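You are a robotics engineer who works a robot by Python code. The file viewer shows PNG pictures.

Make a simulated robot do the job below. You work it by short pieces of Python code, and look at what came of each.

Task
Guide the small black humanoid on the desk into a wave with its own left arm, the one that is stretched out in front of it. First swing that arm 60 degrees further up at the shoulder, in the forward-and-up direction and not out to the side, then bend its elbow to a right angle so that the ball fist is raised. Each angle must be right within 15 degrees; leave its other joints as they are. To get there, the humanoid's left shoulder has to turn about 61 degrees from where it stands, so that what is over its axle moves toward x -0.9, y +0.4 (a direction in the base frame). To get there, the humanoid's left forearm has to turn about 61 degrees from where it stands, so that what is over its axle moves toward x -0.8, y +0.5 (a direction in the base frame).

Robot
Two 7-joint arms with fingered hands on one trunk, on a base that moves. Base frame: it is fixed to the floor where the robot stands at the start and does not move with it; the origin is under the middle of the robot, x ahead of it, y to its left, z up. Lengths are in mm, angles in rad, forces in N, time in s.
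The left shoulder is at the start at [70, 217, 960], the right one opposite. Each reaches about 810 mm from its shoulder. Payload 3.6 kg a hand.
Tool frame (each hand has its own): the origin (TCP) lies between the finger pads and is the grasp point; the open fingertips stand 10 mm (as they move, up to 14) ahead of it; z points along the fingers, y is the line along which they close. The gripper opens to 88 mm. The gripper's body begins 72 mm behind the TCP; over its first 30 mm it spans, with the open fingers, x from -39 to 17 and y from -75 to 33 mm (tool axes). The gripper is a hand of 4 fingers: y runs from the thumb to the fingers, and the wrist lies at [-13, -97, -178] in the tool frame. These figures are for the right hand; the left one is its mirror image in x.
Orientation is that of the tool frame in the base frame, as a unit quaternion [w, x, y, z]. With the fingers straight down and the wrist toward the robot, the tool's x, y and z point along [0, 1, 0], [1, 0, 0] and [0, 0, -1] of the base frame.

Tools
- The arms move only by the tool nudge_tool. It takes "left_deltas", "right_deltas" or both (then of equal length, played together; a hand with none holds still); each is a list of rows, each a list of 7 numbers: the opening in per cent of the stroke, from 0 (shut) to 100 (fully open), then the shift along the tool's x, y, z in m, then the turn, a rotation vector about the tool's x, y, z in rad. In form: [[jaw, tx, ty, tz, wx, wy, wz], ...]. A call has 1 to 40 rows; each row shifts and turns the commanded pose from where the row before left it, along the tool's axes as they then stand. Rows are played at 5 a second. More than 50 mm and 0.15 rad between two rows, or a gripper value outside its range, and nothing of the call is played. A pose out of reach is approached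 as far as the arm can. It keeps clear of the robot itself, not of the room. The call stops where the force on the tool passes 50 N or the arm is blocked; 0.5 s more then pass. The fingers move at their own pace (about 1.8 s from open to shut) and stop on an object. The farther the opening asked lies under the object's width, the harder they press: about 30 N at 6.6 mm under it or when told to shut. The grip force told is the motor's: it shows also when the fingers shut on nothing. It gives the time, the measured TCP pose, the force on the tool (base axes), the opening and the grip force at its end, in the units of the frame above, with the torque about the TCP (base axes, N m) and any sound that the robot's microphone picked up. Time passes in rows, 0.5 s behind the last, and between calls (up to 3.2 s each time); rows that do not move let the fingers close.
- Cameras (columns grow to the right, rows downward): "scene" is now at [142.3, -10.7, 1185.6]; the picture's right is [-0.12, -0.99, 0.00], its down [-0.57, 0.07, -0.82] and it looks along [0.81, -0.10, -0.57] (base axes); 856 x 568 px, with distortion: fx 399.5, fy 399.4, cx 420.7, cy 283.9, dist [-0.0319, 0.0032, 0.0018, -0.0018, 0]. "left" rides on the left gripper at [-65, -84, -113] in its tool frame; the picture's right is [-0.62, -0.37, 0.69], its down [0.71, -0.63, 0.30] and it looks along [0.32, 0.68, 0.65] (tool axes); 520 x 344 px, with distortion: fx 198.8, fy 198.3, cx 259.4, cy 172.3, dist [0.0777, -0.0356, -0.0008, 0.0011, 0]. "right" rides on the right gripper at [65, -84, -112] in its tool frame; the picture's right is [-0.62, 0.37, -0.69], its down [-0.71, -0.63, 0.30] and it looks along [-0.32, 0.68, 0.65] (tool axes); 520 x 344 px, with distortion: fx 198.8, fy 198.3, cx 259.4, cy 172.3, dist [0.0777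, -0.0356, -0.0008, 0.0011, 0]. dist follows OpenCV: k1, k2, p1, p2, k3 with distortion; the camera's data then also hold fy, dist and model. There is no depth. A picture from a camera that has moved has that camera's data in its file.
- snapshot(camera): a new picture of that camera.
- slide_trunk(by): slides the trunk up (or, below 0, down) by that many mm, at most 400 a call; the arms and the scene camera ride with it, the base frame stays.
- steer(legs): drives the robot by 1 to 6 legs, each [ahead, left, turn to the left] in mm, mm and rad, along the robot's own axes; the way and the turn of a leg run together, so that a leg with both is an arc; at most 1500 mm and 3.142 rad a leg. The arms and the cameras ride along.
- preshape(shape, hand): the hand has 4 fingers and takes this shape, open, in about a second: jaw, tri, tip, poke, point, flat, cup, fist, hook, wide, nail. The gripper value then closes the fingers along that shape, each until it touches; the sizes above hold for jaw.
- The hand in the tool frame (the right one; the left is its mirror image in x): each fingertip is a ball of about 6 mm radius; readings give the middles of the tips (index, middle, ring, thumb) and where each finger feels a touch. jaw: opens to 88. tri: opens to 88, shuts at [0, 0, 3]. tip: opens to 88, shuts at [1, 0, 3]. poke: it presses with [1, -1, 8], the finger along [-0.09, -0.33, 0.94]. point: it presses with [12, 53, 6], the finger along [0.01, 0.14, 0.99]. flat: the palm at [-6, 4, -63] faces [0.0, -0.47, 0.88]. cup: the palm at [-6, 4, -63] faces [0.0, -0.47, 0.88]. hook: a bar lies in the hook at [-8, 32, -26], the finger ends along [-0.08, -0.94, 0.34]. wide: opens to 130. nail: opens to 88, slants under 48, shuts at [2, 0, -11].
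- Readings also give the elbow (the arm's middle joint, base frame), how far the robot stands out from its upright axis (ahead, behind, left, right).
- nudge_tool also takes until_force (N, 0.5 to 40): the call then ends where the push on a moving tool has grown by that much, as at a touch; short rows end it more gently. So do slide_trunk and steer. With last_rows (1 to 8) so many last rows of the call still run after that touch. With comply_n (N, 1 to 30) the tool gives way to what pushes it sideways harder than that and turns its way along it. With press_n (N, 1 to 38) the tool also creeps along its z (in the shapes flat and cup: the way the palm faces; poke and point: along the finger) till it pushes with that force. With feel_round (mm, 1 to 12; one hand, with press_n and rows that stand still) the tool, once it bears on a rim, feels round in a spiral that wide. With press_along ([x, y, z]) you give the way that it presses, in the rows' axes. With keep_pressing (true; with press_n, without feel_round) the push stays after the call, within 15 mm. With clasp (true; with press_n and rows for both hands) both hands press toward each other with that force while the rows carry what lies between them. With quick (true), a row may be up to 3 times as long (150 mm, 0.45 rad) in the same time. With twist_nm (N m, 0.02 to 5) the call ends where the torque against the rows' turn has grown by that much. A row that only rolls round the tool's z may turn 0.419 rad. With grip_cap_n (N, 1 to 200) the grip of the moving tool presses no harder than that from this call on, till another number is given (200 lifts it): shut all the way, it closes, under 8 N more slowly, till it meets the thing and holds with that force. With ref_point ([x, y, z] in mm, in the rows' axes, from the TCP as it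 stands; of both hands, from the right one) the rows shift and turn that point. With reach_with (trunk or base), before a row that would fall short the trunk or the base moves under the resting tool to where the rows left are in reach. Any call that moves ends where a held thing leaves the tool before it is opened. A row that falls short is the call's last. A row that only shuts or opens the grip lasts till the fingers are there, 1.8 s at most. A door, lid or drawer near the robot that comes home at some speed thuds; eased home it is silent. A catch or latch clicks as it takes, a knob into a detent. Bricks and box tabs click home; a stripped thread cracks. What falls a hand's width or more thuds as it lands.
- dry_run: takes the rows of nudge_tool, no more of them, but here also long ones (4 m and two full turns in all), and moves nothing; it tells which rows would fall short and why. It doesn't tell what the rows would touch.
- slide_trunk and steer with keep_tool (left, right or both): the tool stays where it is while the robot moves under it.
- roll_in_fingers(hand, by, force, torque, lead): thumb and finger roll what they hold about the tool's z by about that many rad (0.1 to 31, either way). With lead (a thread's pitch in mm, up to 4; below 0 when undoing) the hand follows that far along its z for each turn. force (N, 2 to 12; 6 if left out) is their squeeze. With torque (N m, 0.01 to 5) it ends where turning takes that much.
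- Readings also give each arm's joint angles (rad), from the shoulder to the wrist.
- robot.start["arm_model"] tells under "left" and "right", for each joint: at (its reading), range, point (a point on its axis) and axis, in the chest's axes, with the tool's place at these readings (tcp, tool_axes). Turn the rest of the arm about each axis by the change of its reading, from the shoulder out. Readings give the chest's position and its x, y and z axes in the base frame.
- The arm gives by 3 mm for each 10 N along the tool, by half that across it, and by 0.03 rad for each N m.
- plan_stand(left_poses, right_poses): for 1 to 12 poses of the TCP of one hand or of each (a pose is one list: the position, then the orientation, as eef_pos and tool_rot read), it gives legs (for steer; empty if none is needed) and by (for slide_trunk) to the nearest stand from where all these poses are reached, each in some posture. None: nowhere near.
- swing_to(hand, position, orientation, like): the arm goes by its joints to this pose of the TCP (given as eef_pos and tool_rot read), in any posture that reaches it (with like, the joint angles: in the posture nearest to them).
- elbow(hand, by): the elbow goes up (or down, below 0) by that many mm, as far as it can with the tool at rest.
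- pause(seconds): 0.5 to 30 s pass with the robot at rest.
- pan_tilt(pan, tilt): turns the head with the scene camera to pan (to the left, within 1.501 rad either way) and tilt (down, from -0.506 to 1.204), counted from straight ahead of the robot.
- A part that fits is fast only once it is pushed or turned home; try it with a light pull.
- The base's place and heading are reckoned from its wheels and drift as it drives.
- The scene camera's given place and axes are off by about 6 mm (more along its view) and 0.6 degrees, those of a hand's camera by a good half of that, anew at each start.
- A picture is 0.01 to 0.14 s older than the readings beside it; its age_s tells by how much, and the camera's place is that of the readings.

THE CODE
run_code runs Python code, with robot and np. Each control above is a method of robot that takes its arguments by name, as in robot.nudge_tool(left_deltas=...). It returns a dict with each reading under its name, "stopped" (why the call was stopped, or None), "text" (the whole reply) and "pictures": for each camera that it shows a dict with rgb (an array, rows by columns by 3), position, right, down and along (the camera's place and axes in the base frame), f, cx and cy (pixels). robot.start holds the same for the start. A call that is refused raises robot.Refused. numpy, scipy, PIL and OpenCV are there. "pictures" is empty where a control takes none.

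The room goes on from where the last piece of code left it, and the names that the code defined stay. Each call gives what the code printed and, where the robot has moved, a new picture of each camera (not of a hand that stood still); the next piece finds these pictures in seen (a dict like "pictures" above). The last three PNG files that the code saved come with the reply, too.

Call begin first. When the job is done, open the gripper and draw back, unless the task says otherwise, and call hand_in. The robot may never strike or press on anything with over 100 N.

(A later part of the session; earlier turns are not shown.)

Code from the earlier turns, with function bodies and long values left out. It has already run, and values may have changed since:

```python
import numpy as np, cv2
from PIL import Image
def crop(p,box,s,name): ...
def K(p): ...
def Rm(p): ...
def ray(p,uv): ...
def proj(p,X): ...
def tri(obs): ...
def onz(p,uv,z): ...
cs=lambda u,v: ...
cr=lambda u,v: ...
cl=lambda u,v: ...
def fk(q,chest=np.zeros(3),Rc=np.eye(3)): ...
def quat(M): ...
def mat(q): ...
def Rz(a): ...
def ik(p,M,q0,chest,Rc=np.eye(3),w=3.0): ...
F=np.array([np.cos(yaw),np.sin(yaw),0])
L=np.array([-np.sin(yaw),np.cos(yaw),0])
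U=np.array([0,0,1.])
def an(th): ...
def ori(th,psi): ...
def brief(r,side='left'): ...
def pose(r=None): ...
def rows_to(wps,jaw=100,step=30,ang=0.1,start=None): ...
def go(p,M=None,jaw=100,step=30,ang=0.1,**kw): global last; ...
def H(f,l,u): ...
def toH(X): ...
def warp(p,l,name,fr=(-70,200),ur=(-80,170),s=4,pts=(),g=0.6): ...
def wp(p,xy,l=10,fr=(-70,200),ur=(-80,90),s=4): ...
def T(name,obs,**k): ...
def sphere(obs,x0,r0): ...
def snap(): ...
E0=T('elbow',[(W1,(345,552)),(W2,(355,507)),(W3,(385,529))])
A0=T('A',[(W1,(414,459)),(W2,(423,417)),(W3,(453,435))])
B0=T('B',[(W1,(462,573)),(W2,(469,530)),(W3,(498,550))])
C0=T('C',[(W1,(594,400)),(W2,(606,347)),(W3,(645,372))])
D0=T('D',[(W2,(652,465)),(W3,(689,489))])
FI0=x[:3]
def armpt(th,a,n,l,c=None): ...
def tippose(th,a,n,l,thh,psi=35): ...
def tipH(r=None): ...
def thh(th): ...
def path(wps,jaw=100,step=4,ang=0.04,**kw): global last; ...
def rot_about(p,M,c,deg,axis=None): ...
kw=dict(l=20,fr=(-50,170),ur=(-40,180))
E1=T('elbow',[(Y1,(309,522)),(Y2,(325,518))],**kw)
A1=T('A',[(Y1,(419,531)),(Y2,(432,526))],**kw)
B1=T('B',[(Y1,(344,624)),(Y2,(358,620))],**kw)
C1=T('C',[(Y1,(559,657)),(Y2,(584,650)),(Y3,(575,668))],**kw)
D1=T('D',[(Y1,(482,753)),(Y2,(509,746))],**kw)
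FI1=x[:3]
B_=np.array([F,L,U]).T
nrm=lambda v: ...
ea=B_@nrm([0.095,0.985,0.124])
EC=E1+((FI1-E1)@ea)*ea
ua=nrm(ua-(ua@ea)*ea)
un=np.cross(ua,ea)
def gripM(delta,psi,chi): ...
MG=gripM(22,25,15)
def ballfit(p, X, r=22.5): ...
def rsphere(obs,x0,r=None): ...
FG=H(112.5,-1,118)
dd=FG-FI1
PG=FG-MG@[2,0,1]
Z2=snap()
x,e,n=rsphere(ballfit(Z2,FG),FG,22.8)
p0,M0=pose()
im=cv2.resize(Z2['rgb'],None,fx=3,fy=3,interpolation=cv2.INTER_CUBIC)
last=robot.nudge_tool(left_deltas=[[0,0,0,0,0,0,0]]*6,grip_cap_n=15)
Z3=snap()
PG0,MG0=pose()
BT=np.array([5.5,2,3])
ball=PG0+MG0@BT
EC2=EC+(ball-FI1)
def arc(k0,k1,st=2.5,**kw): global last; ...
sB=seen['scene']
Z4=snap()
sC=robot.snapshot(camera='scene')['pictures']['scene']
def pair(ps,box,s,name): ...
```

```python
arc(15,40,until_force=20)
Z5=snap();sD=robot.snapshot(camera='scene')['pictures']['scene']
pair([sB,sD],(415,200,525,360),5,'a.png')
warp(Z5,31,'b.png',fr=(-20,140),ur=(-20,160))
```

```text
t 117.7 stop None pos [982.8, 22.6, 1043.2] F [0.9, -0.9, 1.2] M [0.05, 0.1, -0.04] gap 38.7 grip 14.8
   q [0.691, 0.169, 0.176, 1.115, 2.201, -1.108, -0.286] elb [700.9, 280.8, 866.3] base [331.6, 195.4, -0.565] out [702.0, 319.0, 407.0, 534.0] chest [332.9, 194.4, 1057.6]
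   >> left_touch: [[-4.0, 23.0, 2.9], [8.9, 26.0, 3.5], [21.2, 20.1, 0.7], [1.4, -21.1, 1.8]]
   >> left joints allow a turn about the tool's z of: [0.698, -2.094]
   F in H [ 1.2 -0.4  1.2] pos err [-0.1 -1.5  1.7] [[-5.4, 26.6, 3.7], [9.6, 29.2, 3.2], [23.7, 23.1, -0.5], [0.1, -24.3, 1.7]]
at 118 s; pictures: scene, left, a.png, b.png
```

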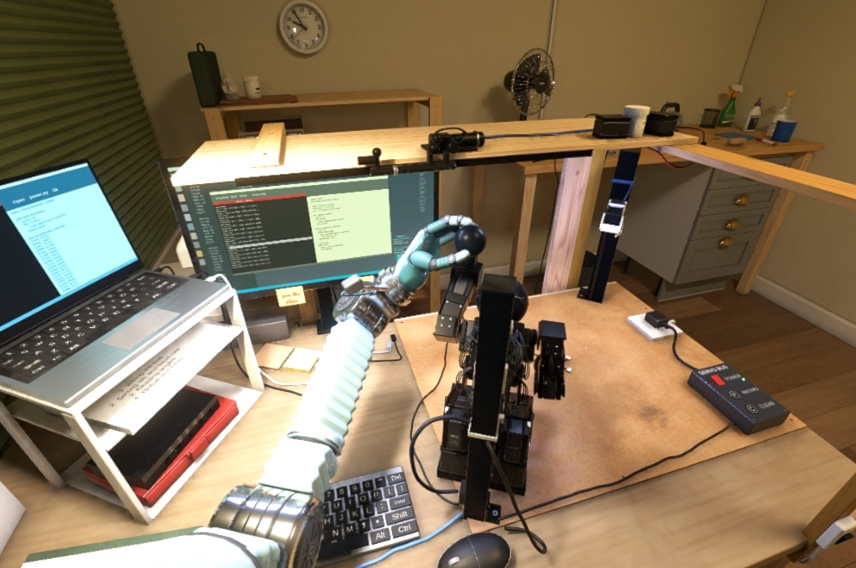

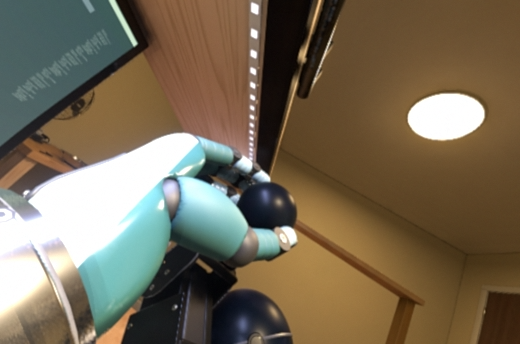

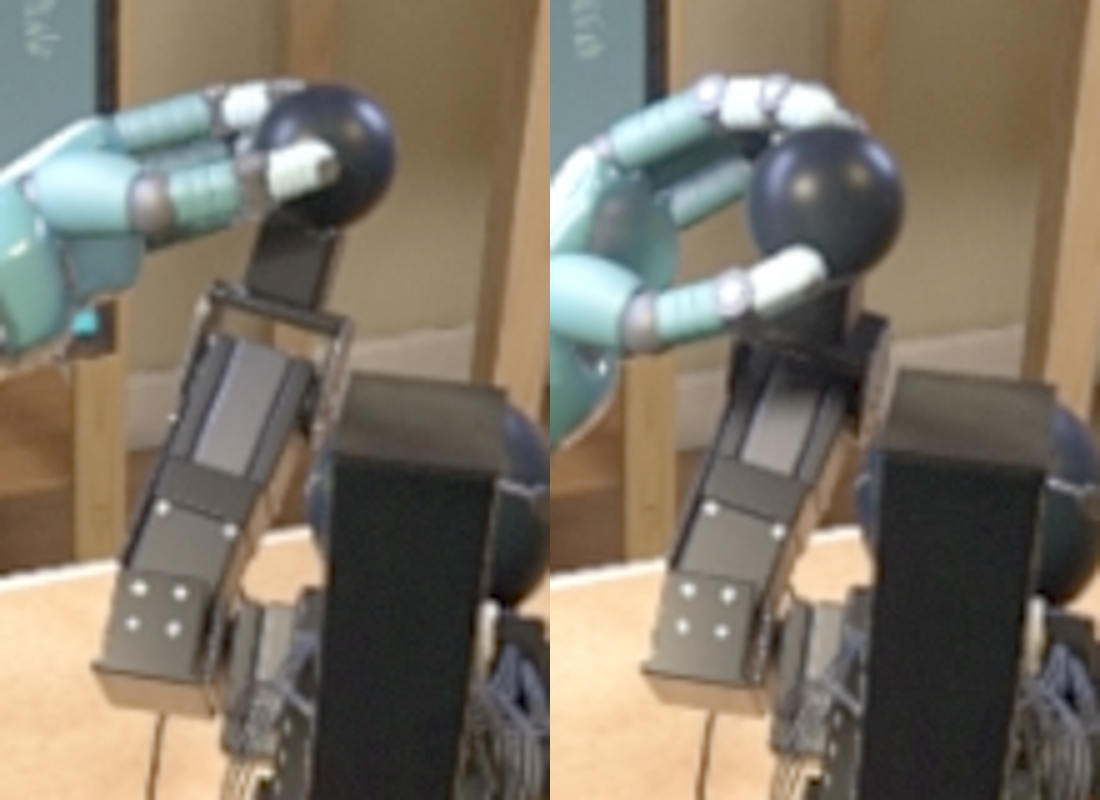

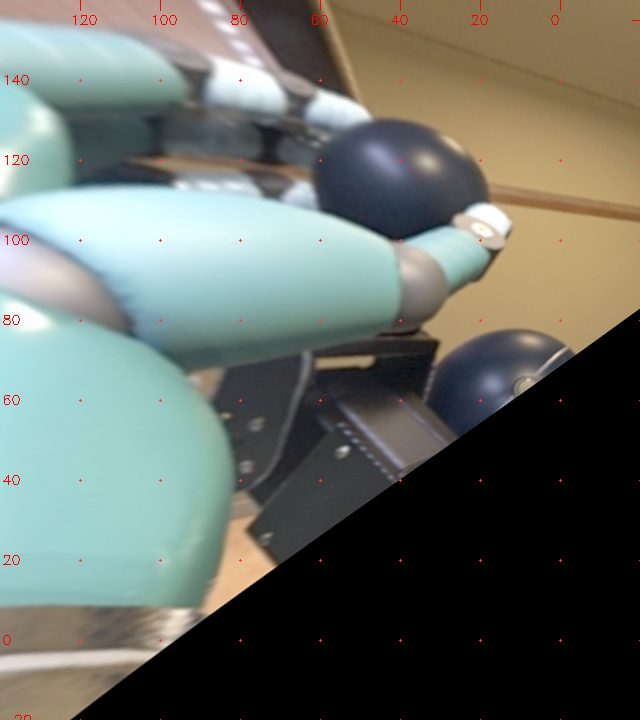

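```python
arc(40,61.5,until_force=20)
Z6=snap();sE=robot.snapshot(camera='scene')['pictures']['scene']
pair([sB,sE],(415,200,525,360),5,'a.png')
p,M=pose();b=p+M@BT;v=b-EC2;print(toH(b),np.degrees(np.arctan2(v@un,v@ua)),np.linalg.norm(v))
```

```text
t 120.0 stop None pos [961.4, 38.3, 1029.6] F [0.0, -2.2, 2.6] M [0.04, 0.04, -0.01] gap 38.7 grip 14.9
   q [0.859, 0.143, 0.246, 0.764, 2.299, -1.532, -0.668] elb [722.5, 257.8, 899.8] base [331.5, 195.4, -0.565] out [678.0, 319.0, 407.0, 534.0] chest [332.6, 194.5, 1057.6]
   >> left_touch: [[-3.6, 22.5, 3.0], [9.4, 26.2, 3.3], [21.1, 20.6, 0.7], [0.8, -20.6, 2.5]]
   >> left joints allow a turn about the tool's z of: [0.175, -2.443]
   F in H [ 1.  -2.   2.6] pos err [-0.7 -1.5  2.4] [[-4.7, 26.2, 3.0], [9.6, 29.2, 3.2], [23.7, 23.1, -0.5], [0.1, -24.3, 1.7]]
[ 35.388   3.378 107.312] 89.61625887840606 79.06259494546347
at 120 s; pictures: scene, left, a.png
```

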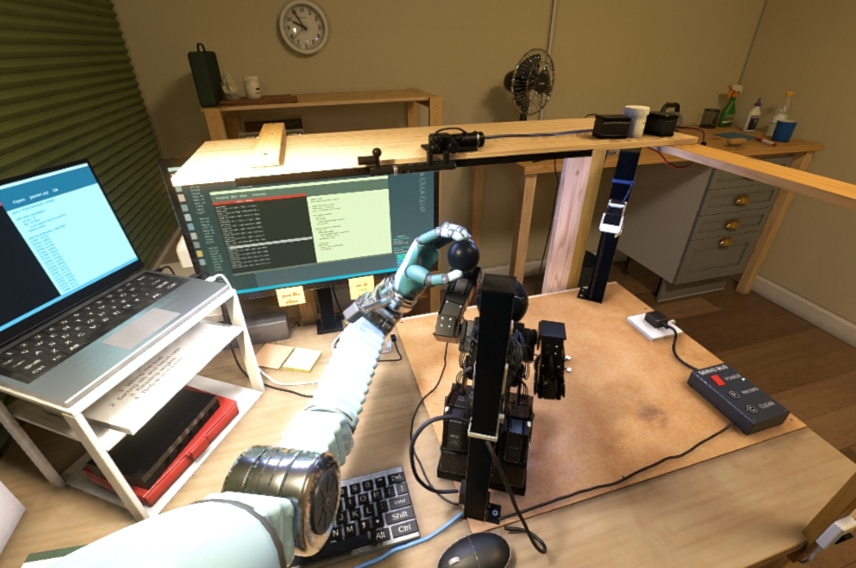

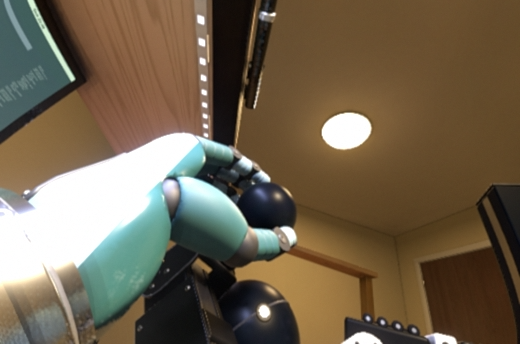

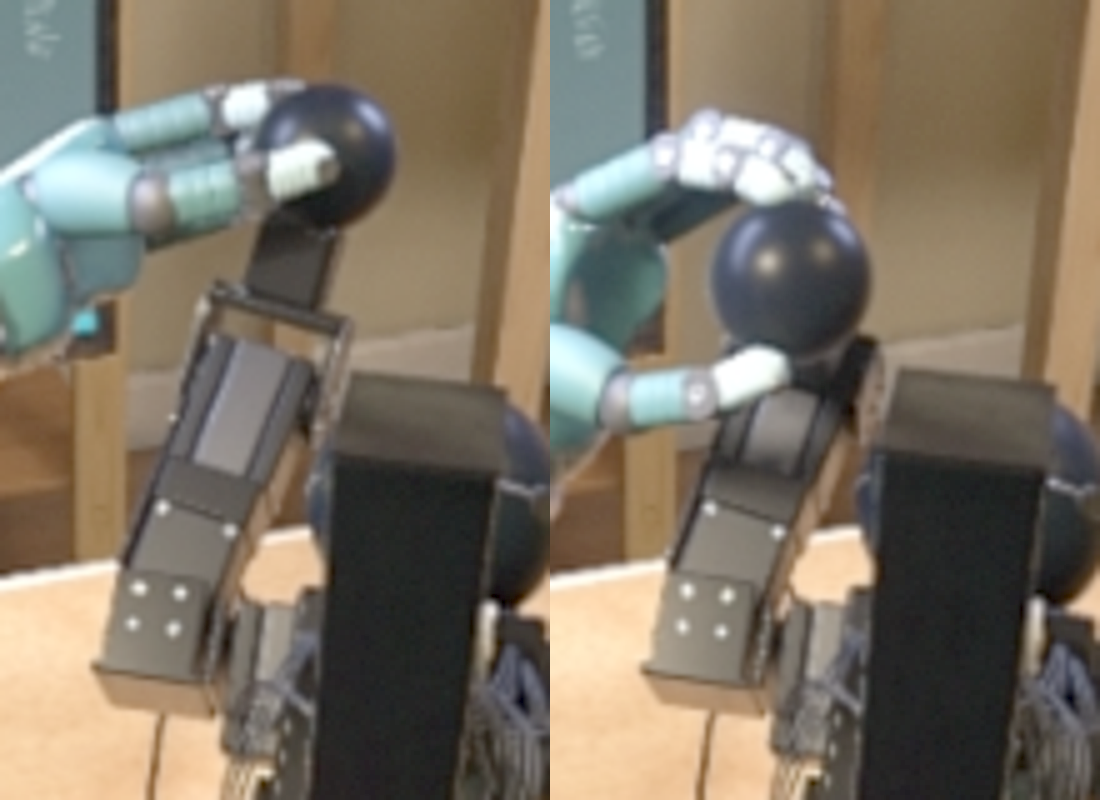

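```python
last=robot.nudge_tool(left_deltas=[[90,0,0,0,0,0,0]]*3);brief(last)
p,M=pose()
path([(p+25*ea,M),(p+70*L-10*F+5*U,M)],jaw=90,step=6,until_force=3)
```

```text
t 122.0 stop None pos [962.1, 38.2, 1028.7] F [1.0, -0.1, 0.8] M [0.01, 0.02, 0.01] gap 80.9 grip 0.1
   q [0.859, 0.145, 0.246, 0.763, 2.299, -1.534, -0.67] elb [722.5, 257.8, 899.8] base [331.6, 195.4, -0.565] out [682.0, 319.0, 408.0, 533.0] chest [333.1, 194.7, 1057.6]
   >> left joints allow a turn about the tool's z of: [0.175, -2.443]
t 125.3 stop None pos [984.3, 105.0, 1033.6] F [0.0, 0.2, 0.1] M [0.03, -0.02, -0.01] gap 80.4 grip 0.1
   q [0.871, 0.255, 0.305, 0.723, 2.323, -1.618, -0.586] elb [734.3, 288.0, 908.3] base [331.6, 195.4, -0.565] out [666.0, 319.0, 478.0, 533.0] chest [333.1, 194.9, 1057.6]
   >> left joints allow a turn about the tool's z of: [0.175, -2.269]
   F in H [-0.1  0.2  0.1] tips [[44.3, 80.8, 151.6], [54.3, 75.0, 144.7], [65.7, 72.4, 137.0], [-8.0, 72.6, 75.1]]
at 125 s; pictures: scene, left
```

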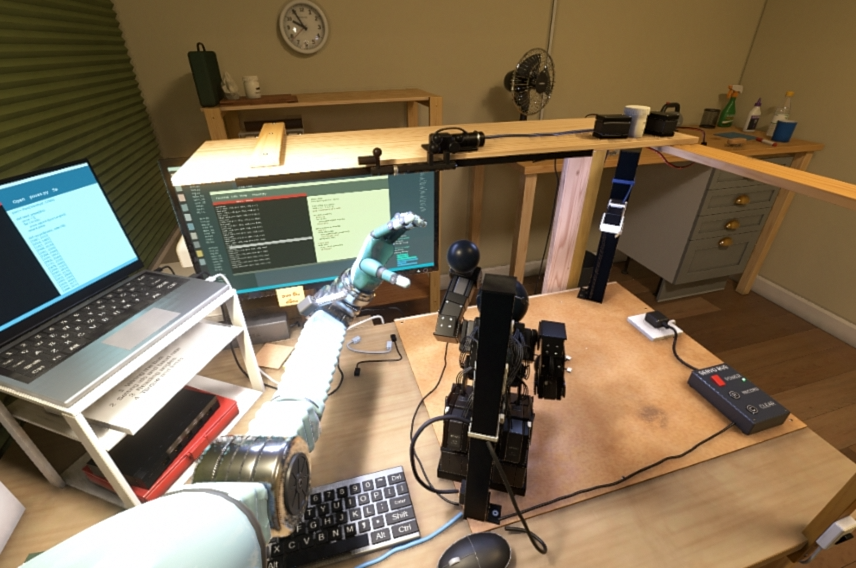

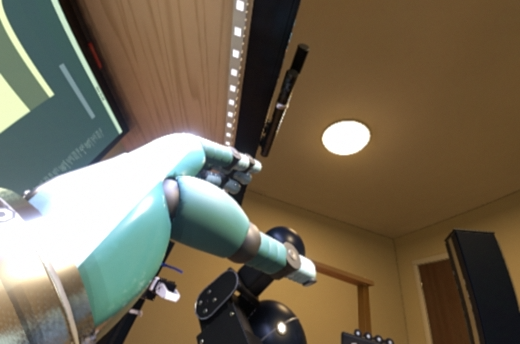

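```python
go(H(0,100,20),ori(45,25),jaw=5,ang=0.08);last=robot.pause(seconds=0.5);Q1=snap()
go(H(75,100,0),ori(55,20),jaw=5);last=robot.pause(seconds=0.5);Q2=snap()
go(H(20,100,-30),ori(60,20),jaw=5);last=robot.pause(seconds=0.5);Q3=snap()
for w,n in zip((Q1,Q2,Q3),'abc'): print(toH(w['position']));warp(w,20,n+'.png',fr=(-50,170),ur=(-40,180))
```

```text
t 130.1 stop None pos [976.2, 133.8, 941.9] F [-0.6, 1.1, 0.1] M [0.01, -0.03, -0.01] gap 4.3 grip 0.0
   q [0.093, 0.967, 0.019, 1.716, 2.035, -0.728, 1.377] elb [665.1, 511.6, 904.8] base [331.5, 195.4, -0.565] out [600.0, 319.0, 517.0, 533.0] chest [333.2, 194.6, 1058.1]
   >> left joints allow a turn about the tool's z of: [2.793, -1.745]
t 131.6 stop None pos [1042.6, 100.8, 921.3] F [-0.2, 1.2, 0.5] M [-0.03, 0.01, 0.01] gap 4.3 grip 0.1
   q [0.513, 0.719, -0.155, 1.239, 2.002, -0.92, 0.988] elb [712.3, 424.8, 889.1] base [331.5, 195.5, -0.565] out [679.0, 319.0, 509.0, 533.0] chest [333.0, 195.2, 1057.6]
   >> left joints allow a turn about the tool's z of: [1.571, -1.047]
t 133.1 stop None pos [993.0, 126.6, 892.4] F [0.8, 0.6, 0.1] M [-0.03, 0.02, -0.02] gap 4.3 grip 0.0
   q [0.208, 0.733, -0.007, 1.459, 2.094, -0.848, 0.834] elb [667.9, 457.7, 860.6] base [331.6, 195.4, -0.565] out [626.0, 319.0, 501.0, 533.0] chest [333.4, 196.0, 1058.5]
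   >> left joints allow a turn about the tool's z of: [1.745, -1.571]
[-50.169 228.42   89.1  ]
[ 22.522 226.289  66.8  ]
[-40.264 225.723  33.6  ]
at 134 s; pictures: scene, left, a.png, b.png, c.png
```

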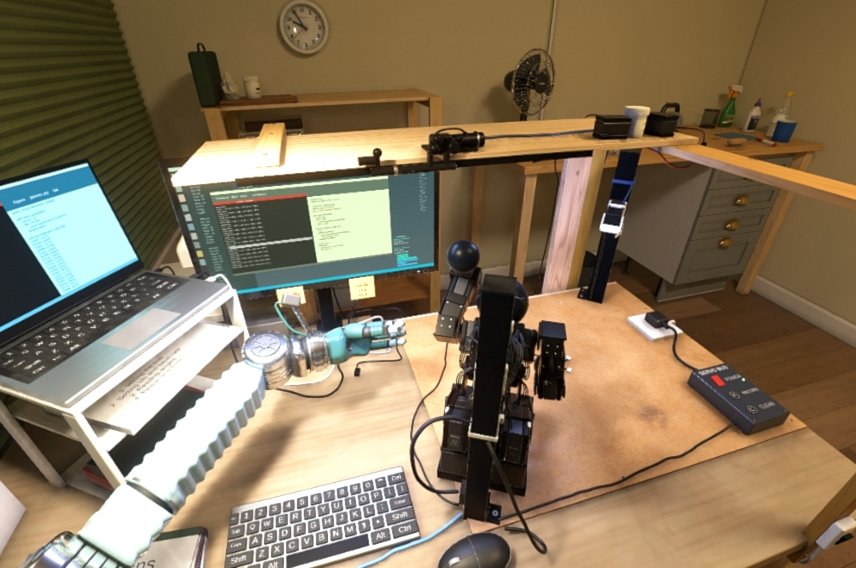

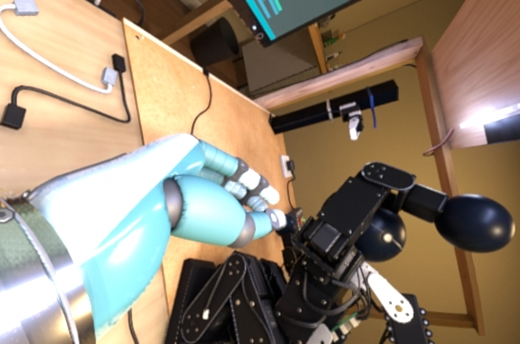

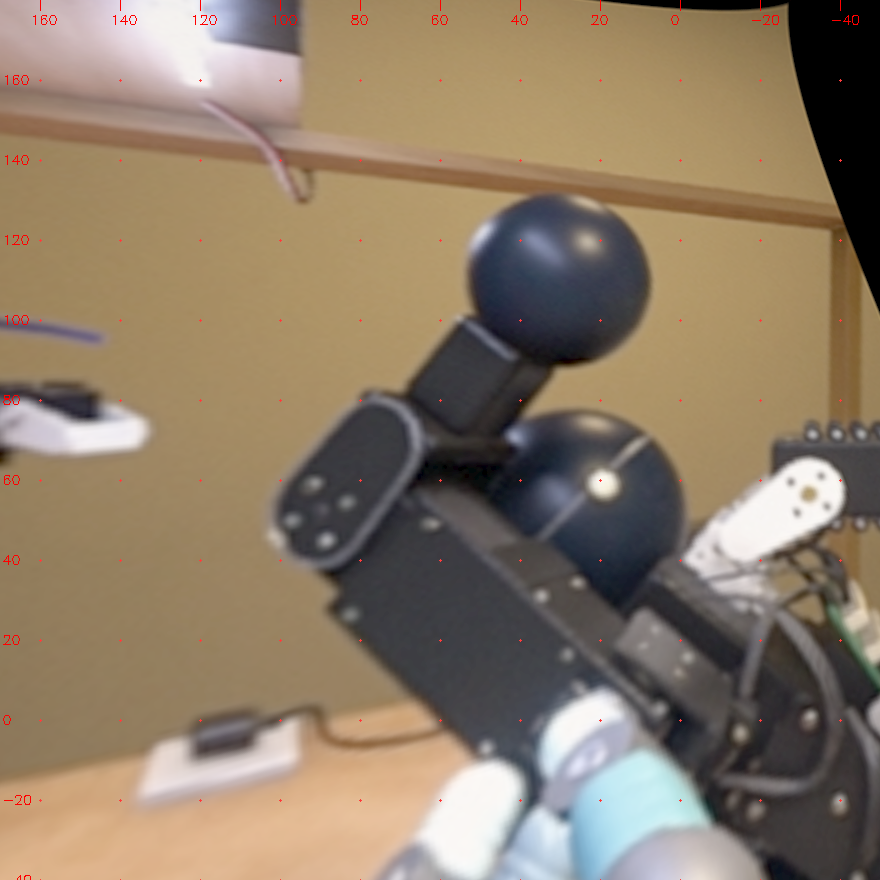

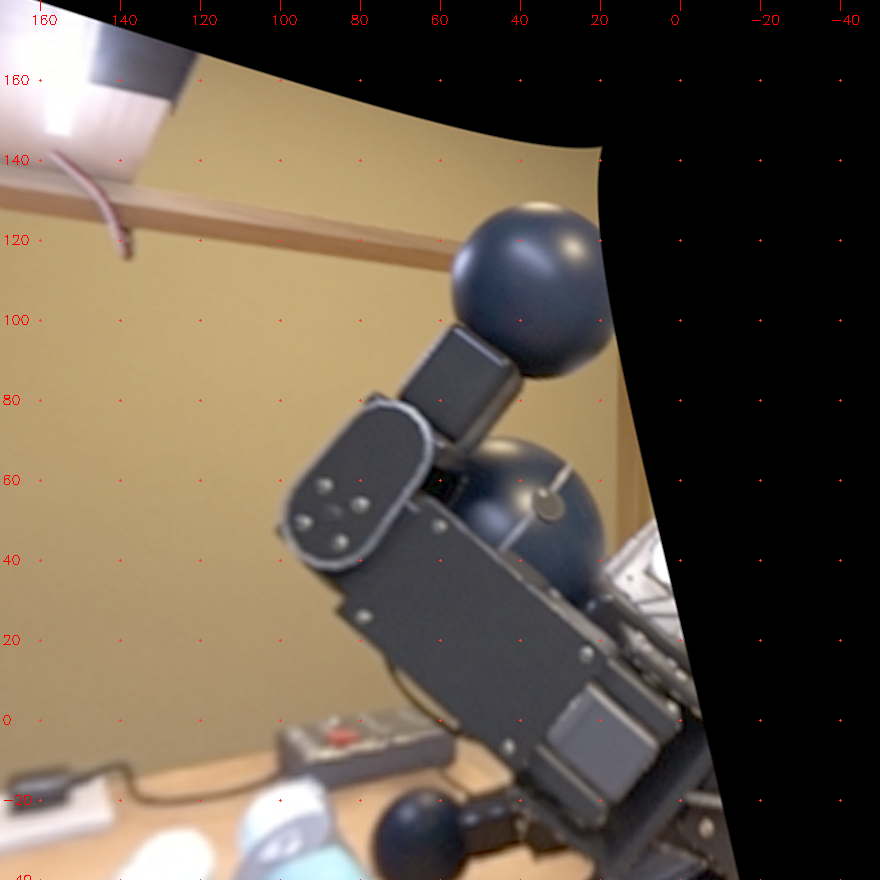

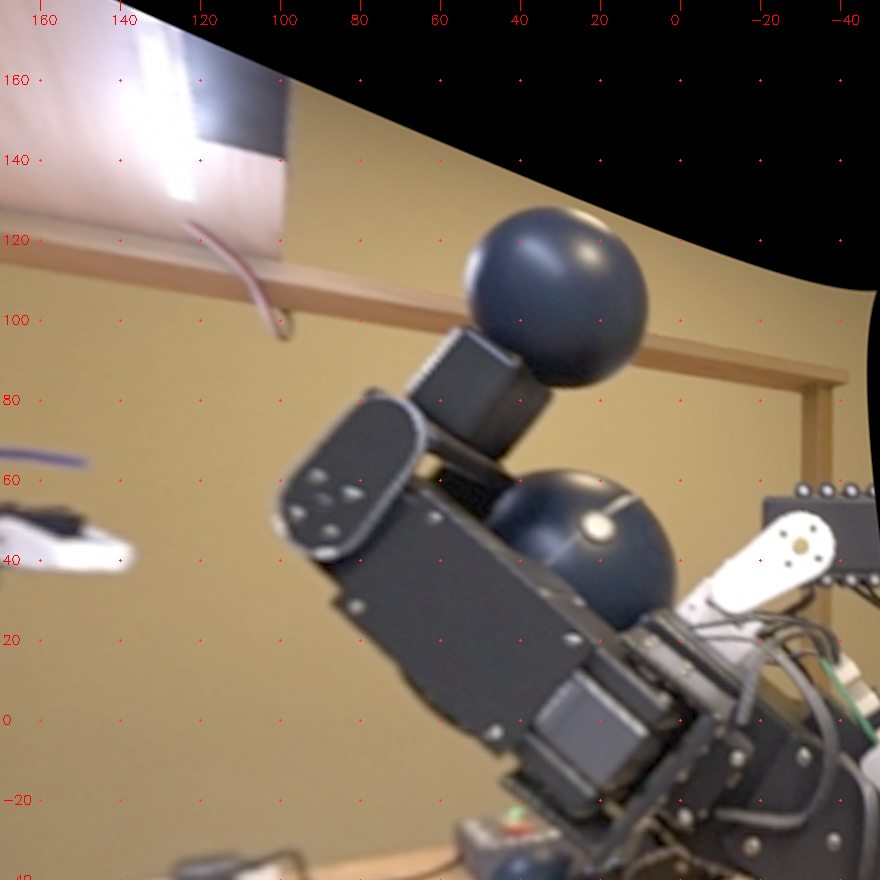

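```python
E2=T('elbow',[(Q1,(321,510)),(Q2,(333,513)),(Q3,(324,503))],**kw)
A2=T('A',[(Q1,(431,523)),(Q2,(440,525)),(Q3,(435,517))],**kw)
B2=T('B',[(Q1,(351,614)),(Q2,(364,616)),(Q3,(357,607))],**kw)
C2=T('C',[(Q1,(568,654)),(Q2,(587,653)),(Q3,(573,639))],**kw)
D2=T('D',[(Q1,(486,748)),(Q2,(508,747)),(Q3,(495,733))],**kw)
x,e,n=rsphere(sum([ballfit(p,H(36,5,110)) for p in (Q1,Q2,Q3)],[]),H(36,5,110),22.7);FI2=x[:3];print('fist',toH(FI2),e,n)
sax=B_@nrm([-0.06,0.998,0])
for nm,(E,A,B,C,D,FI) in dict(start=(E0,A0,B0,C0,D0,FI0),mid=(E1,A1,B1,C1,D1,FI1),end=(E2,A2,B2,C2,D2,FI2)).items():
    a=nrm(A+B-C-D);n=nrm(np.cross(a,sax));v=FI-E
    print(nm,'pitch',round(np.degrees(np.arctan2(a@U,a@np.cross(sax,U))),1),'roll',round(np.degrees(np.arcsin(a@sax)),1),'elbow',round(np.degrees(np.arctan2(v@n,v@a)),1))
```

```text
elbow [1017.755   31.411  975.225] H [84.36  27.733 53.225] [[-0.6, 0.1], [1.1, 0.0], [-0.3, -0.1]]
A [994.127  41.215 971.974] H [58.856 25.741 49.974] [[-0.4, 0.2], [1.0, 0.2], [-0.5, -0.4]]
B [1011.042   34.673  950.268] H [76.897 27.591 28.268] [[-0.5, 0.3], [0.9, 0.1], [-0.3, -0.5]]
C [965.392  63.736 942.638] H [23.029 32.761 20.638] [[-0.3, 0.1], [1.0, 0.5], [-0.6, -0.5]]
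D [982.144  55.868 920.803] H [41.527 33.357 -1.197] [[-0.4, 0.4], [0.8, 0.3], [-0.4, -0.8]]
fist [ 35.48    3.19  110.714] 0.5718748722056226 98
start pitch -20.2 roll -8.4 elbow 29.2
mid pitch 37.5 roll -10.9 elbow 28.5
end pitch 39.9 roll -10.5 elbow 88.3
at 134 s; pictures: none, as the robot has not moved
```

```python
go(H(-50,110,70),ori(50,30),jaw=100,step=15,until_force=6)
last=robot.steer(legs=[[-140,-90,0]]);brief(last)
robot.pan_tilt(pan=0.45,tilt=0.55);last=robot.pause(seconds=3);brief(last)
fin=robot.snapshot(camera='scene')['pictures']['scene']
u=proj(fin,H(0,-30,20))[0];print(u,proj(fin,FI2))
crop(fin,(int(u[0])-90,int(u[1])-100,int(u[0])+90,int(u[1])+150),4,'a.png')
```

```text
t 138.8 stop None pos [935.0, 164.3, 992.2] F [0.1, 0.2, -0.3] M [0.03, -0.01, 0.04] gap 81.6 grip 0.1
   q [-0.267, 1.0, 0.356, 1.976, 2.115, -0.604, 1.412] elb [624.8, 549.0, 912.6] base [331.6, 195.4, -0.565] out [578.0, 319.0, 525.0, 533.0] chest [333.4, 195.8, 1058.1]
   >> left joints allow a turn about the tool's z of: [3.84, -2.269]
t 141.9 stop None pos [770.1, 160.5, 991.3] F [-0.8, -0.6, -0.5] M [-0.01, 0.01, 0.0] gap 81.6 grip 0.0
   q [-0.265, 1.0, 0.358, 1.974, 2.117, -0.606, 1.41] elb [459.4, 549.1, 918.3] base [167.8, 194.8, -0.562] out [578.0, 320.0, 525.0, 533.0] chest [168.3, 190.0, 1057.9]
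t 145.9 stop None pos [769.6, 160.8, 991.7] F [-0.7, 0.2, -0.1] M [0.02, 0.06, 0.0] gap 81.6 grip 0.0
   q [-0.265, 1.0, 0.358, 1.974, 2.117, -0.606, 1.41] elb [459.4, 549.1, 918.3] base [167.9, 194.9, -0.562] out [578.0, 320.0, 525.0, 533.0] chest [166.9, 191.4, 1057.8]
[459.424 266.192] [[449.411 208.891]]
at 146 s; pictures: scene, right, left, a.png
```

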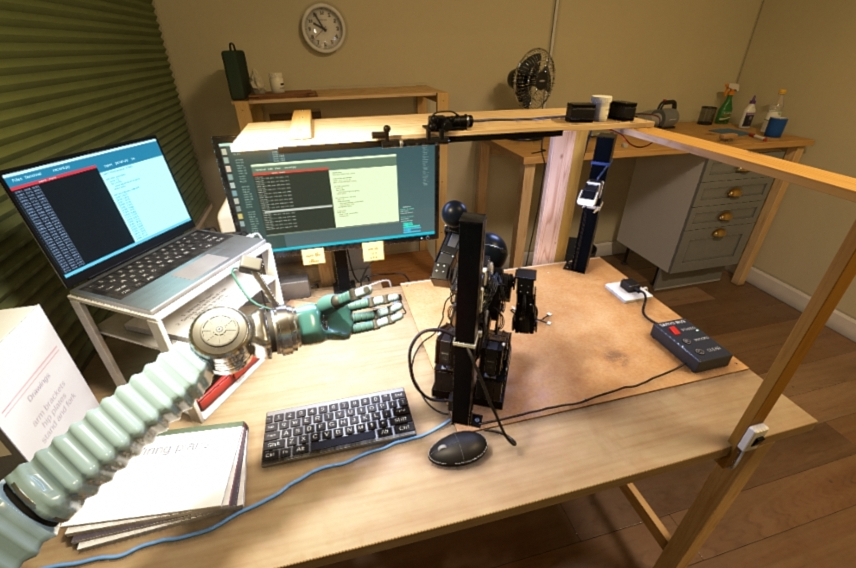

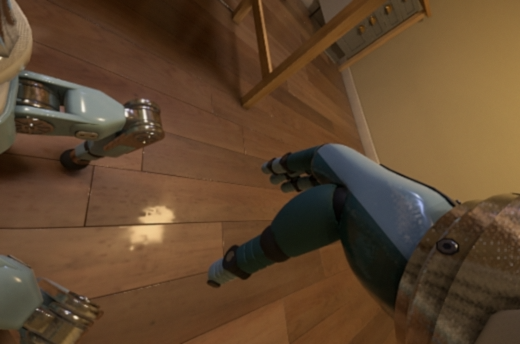

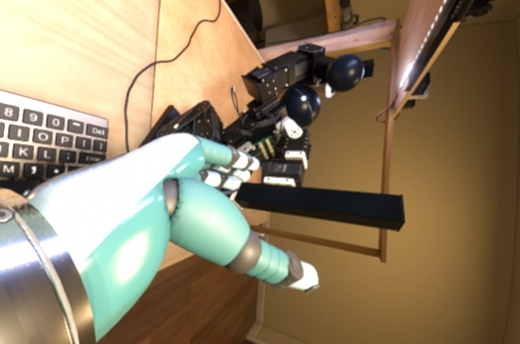

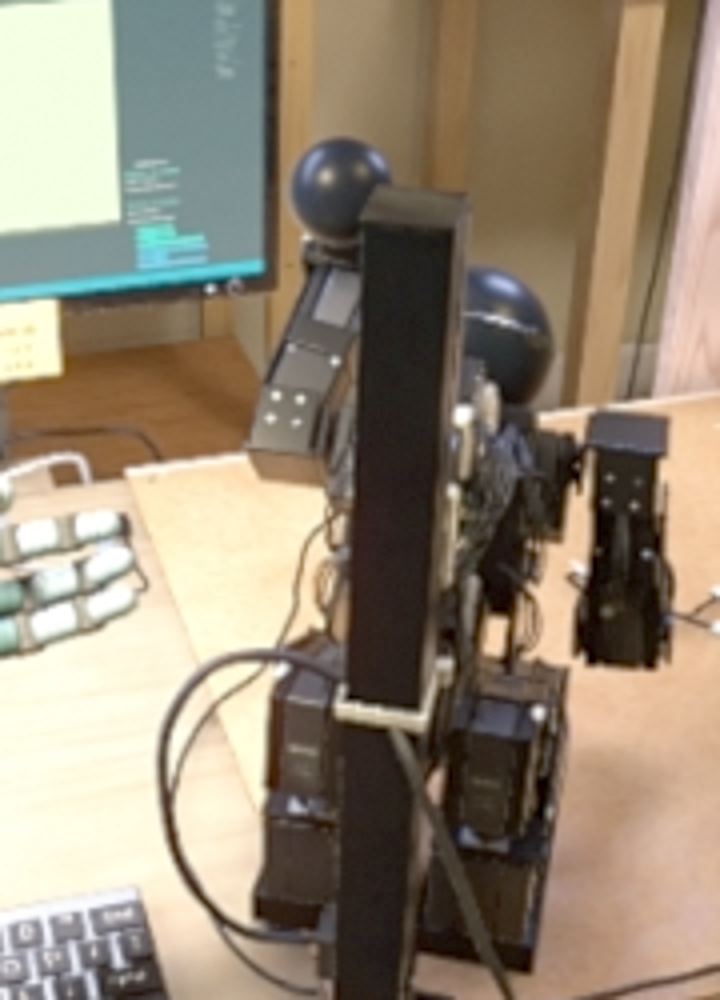

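```python
last=robot.steer(legs=[[-130,-70,0]]);brief(last)
```

```text
t 150.8 stop None pos [624.0, 169.7, 991.9] F [-0.5, 1.2, -0.3] M [0.0, -0.02, 0.0] gap 81.6 grip 0.0
   q [-0.267, 0.998, 0.36, 1.974, 2.117, -0.607, 1.41] elb [312.6, 553.4, 915.1] base [19.3, 203.3, -0.561] out [578.0, 321.0, 525.0, 533.0] chest [21.6, 202.5, 1058.5]
at 151 s; pictures: scene, right, left
```

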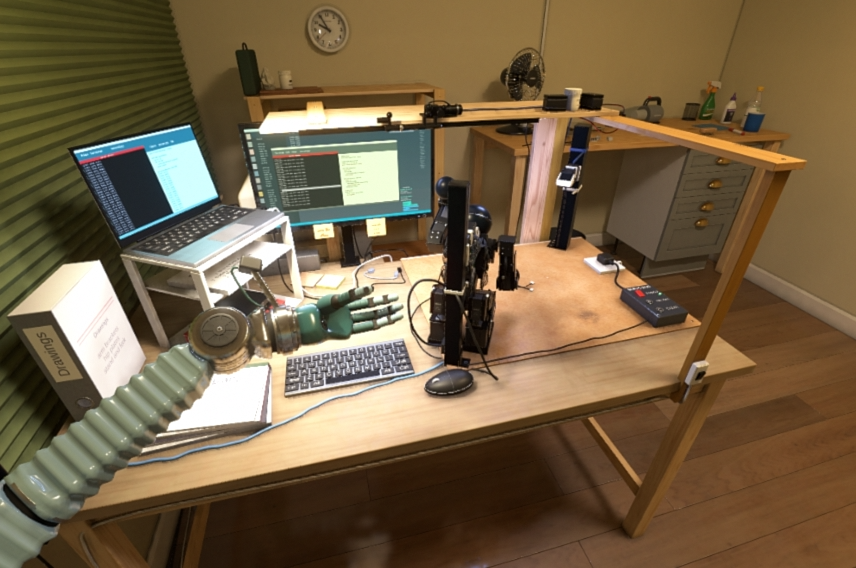

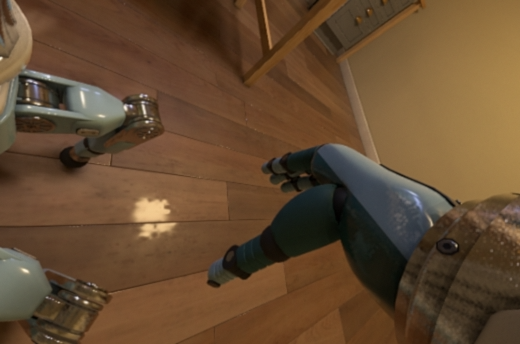

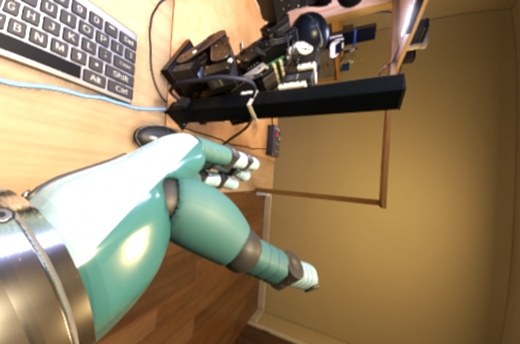

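Request:
hand_in()

```text
Handed in.
```

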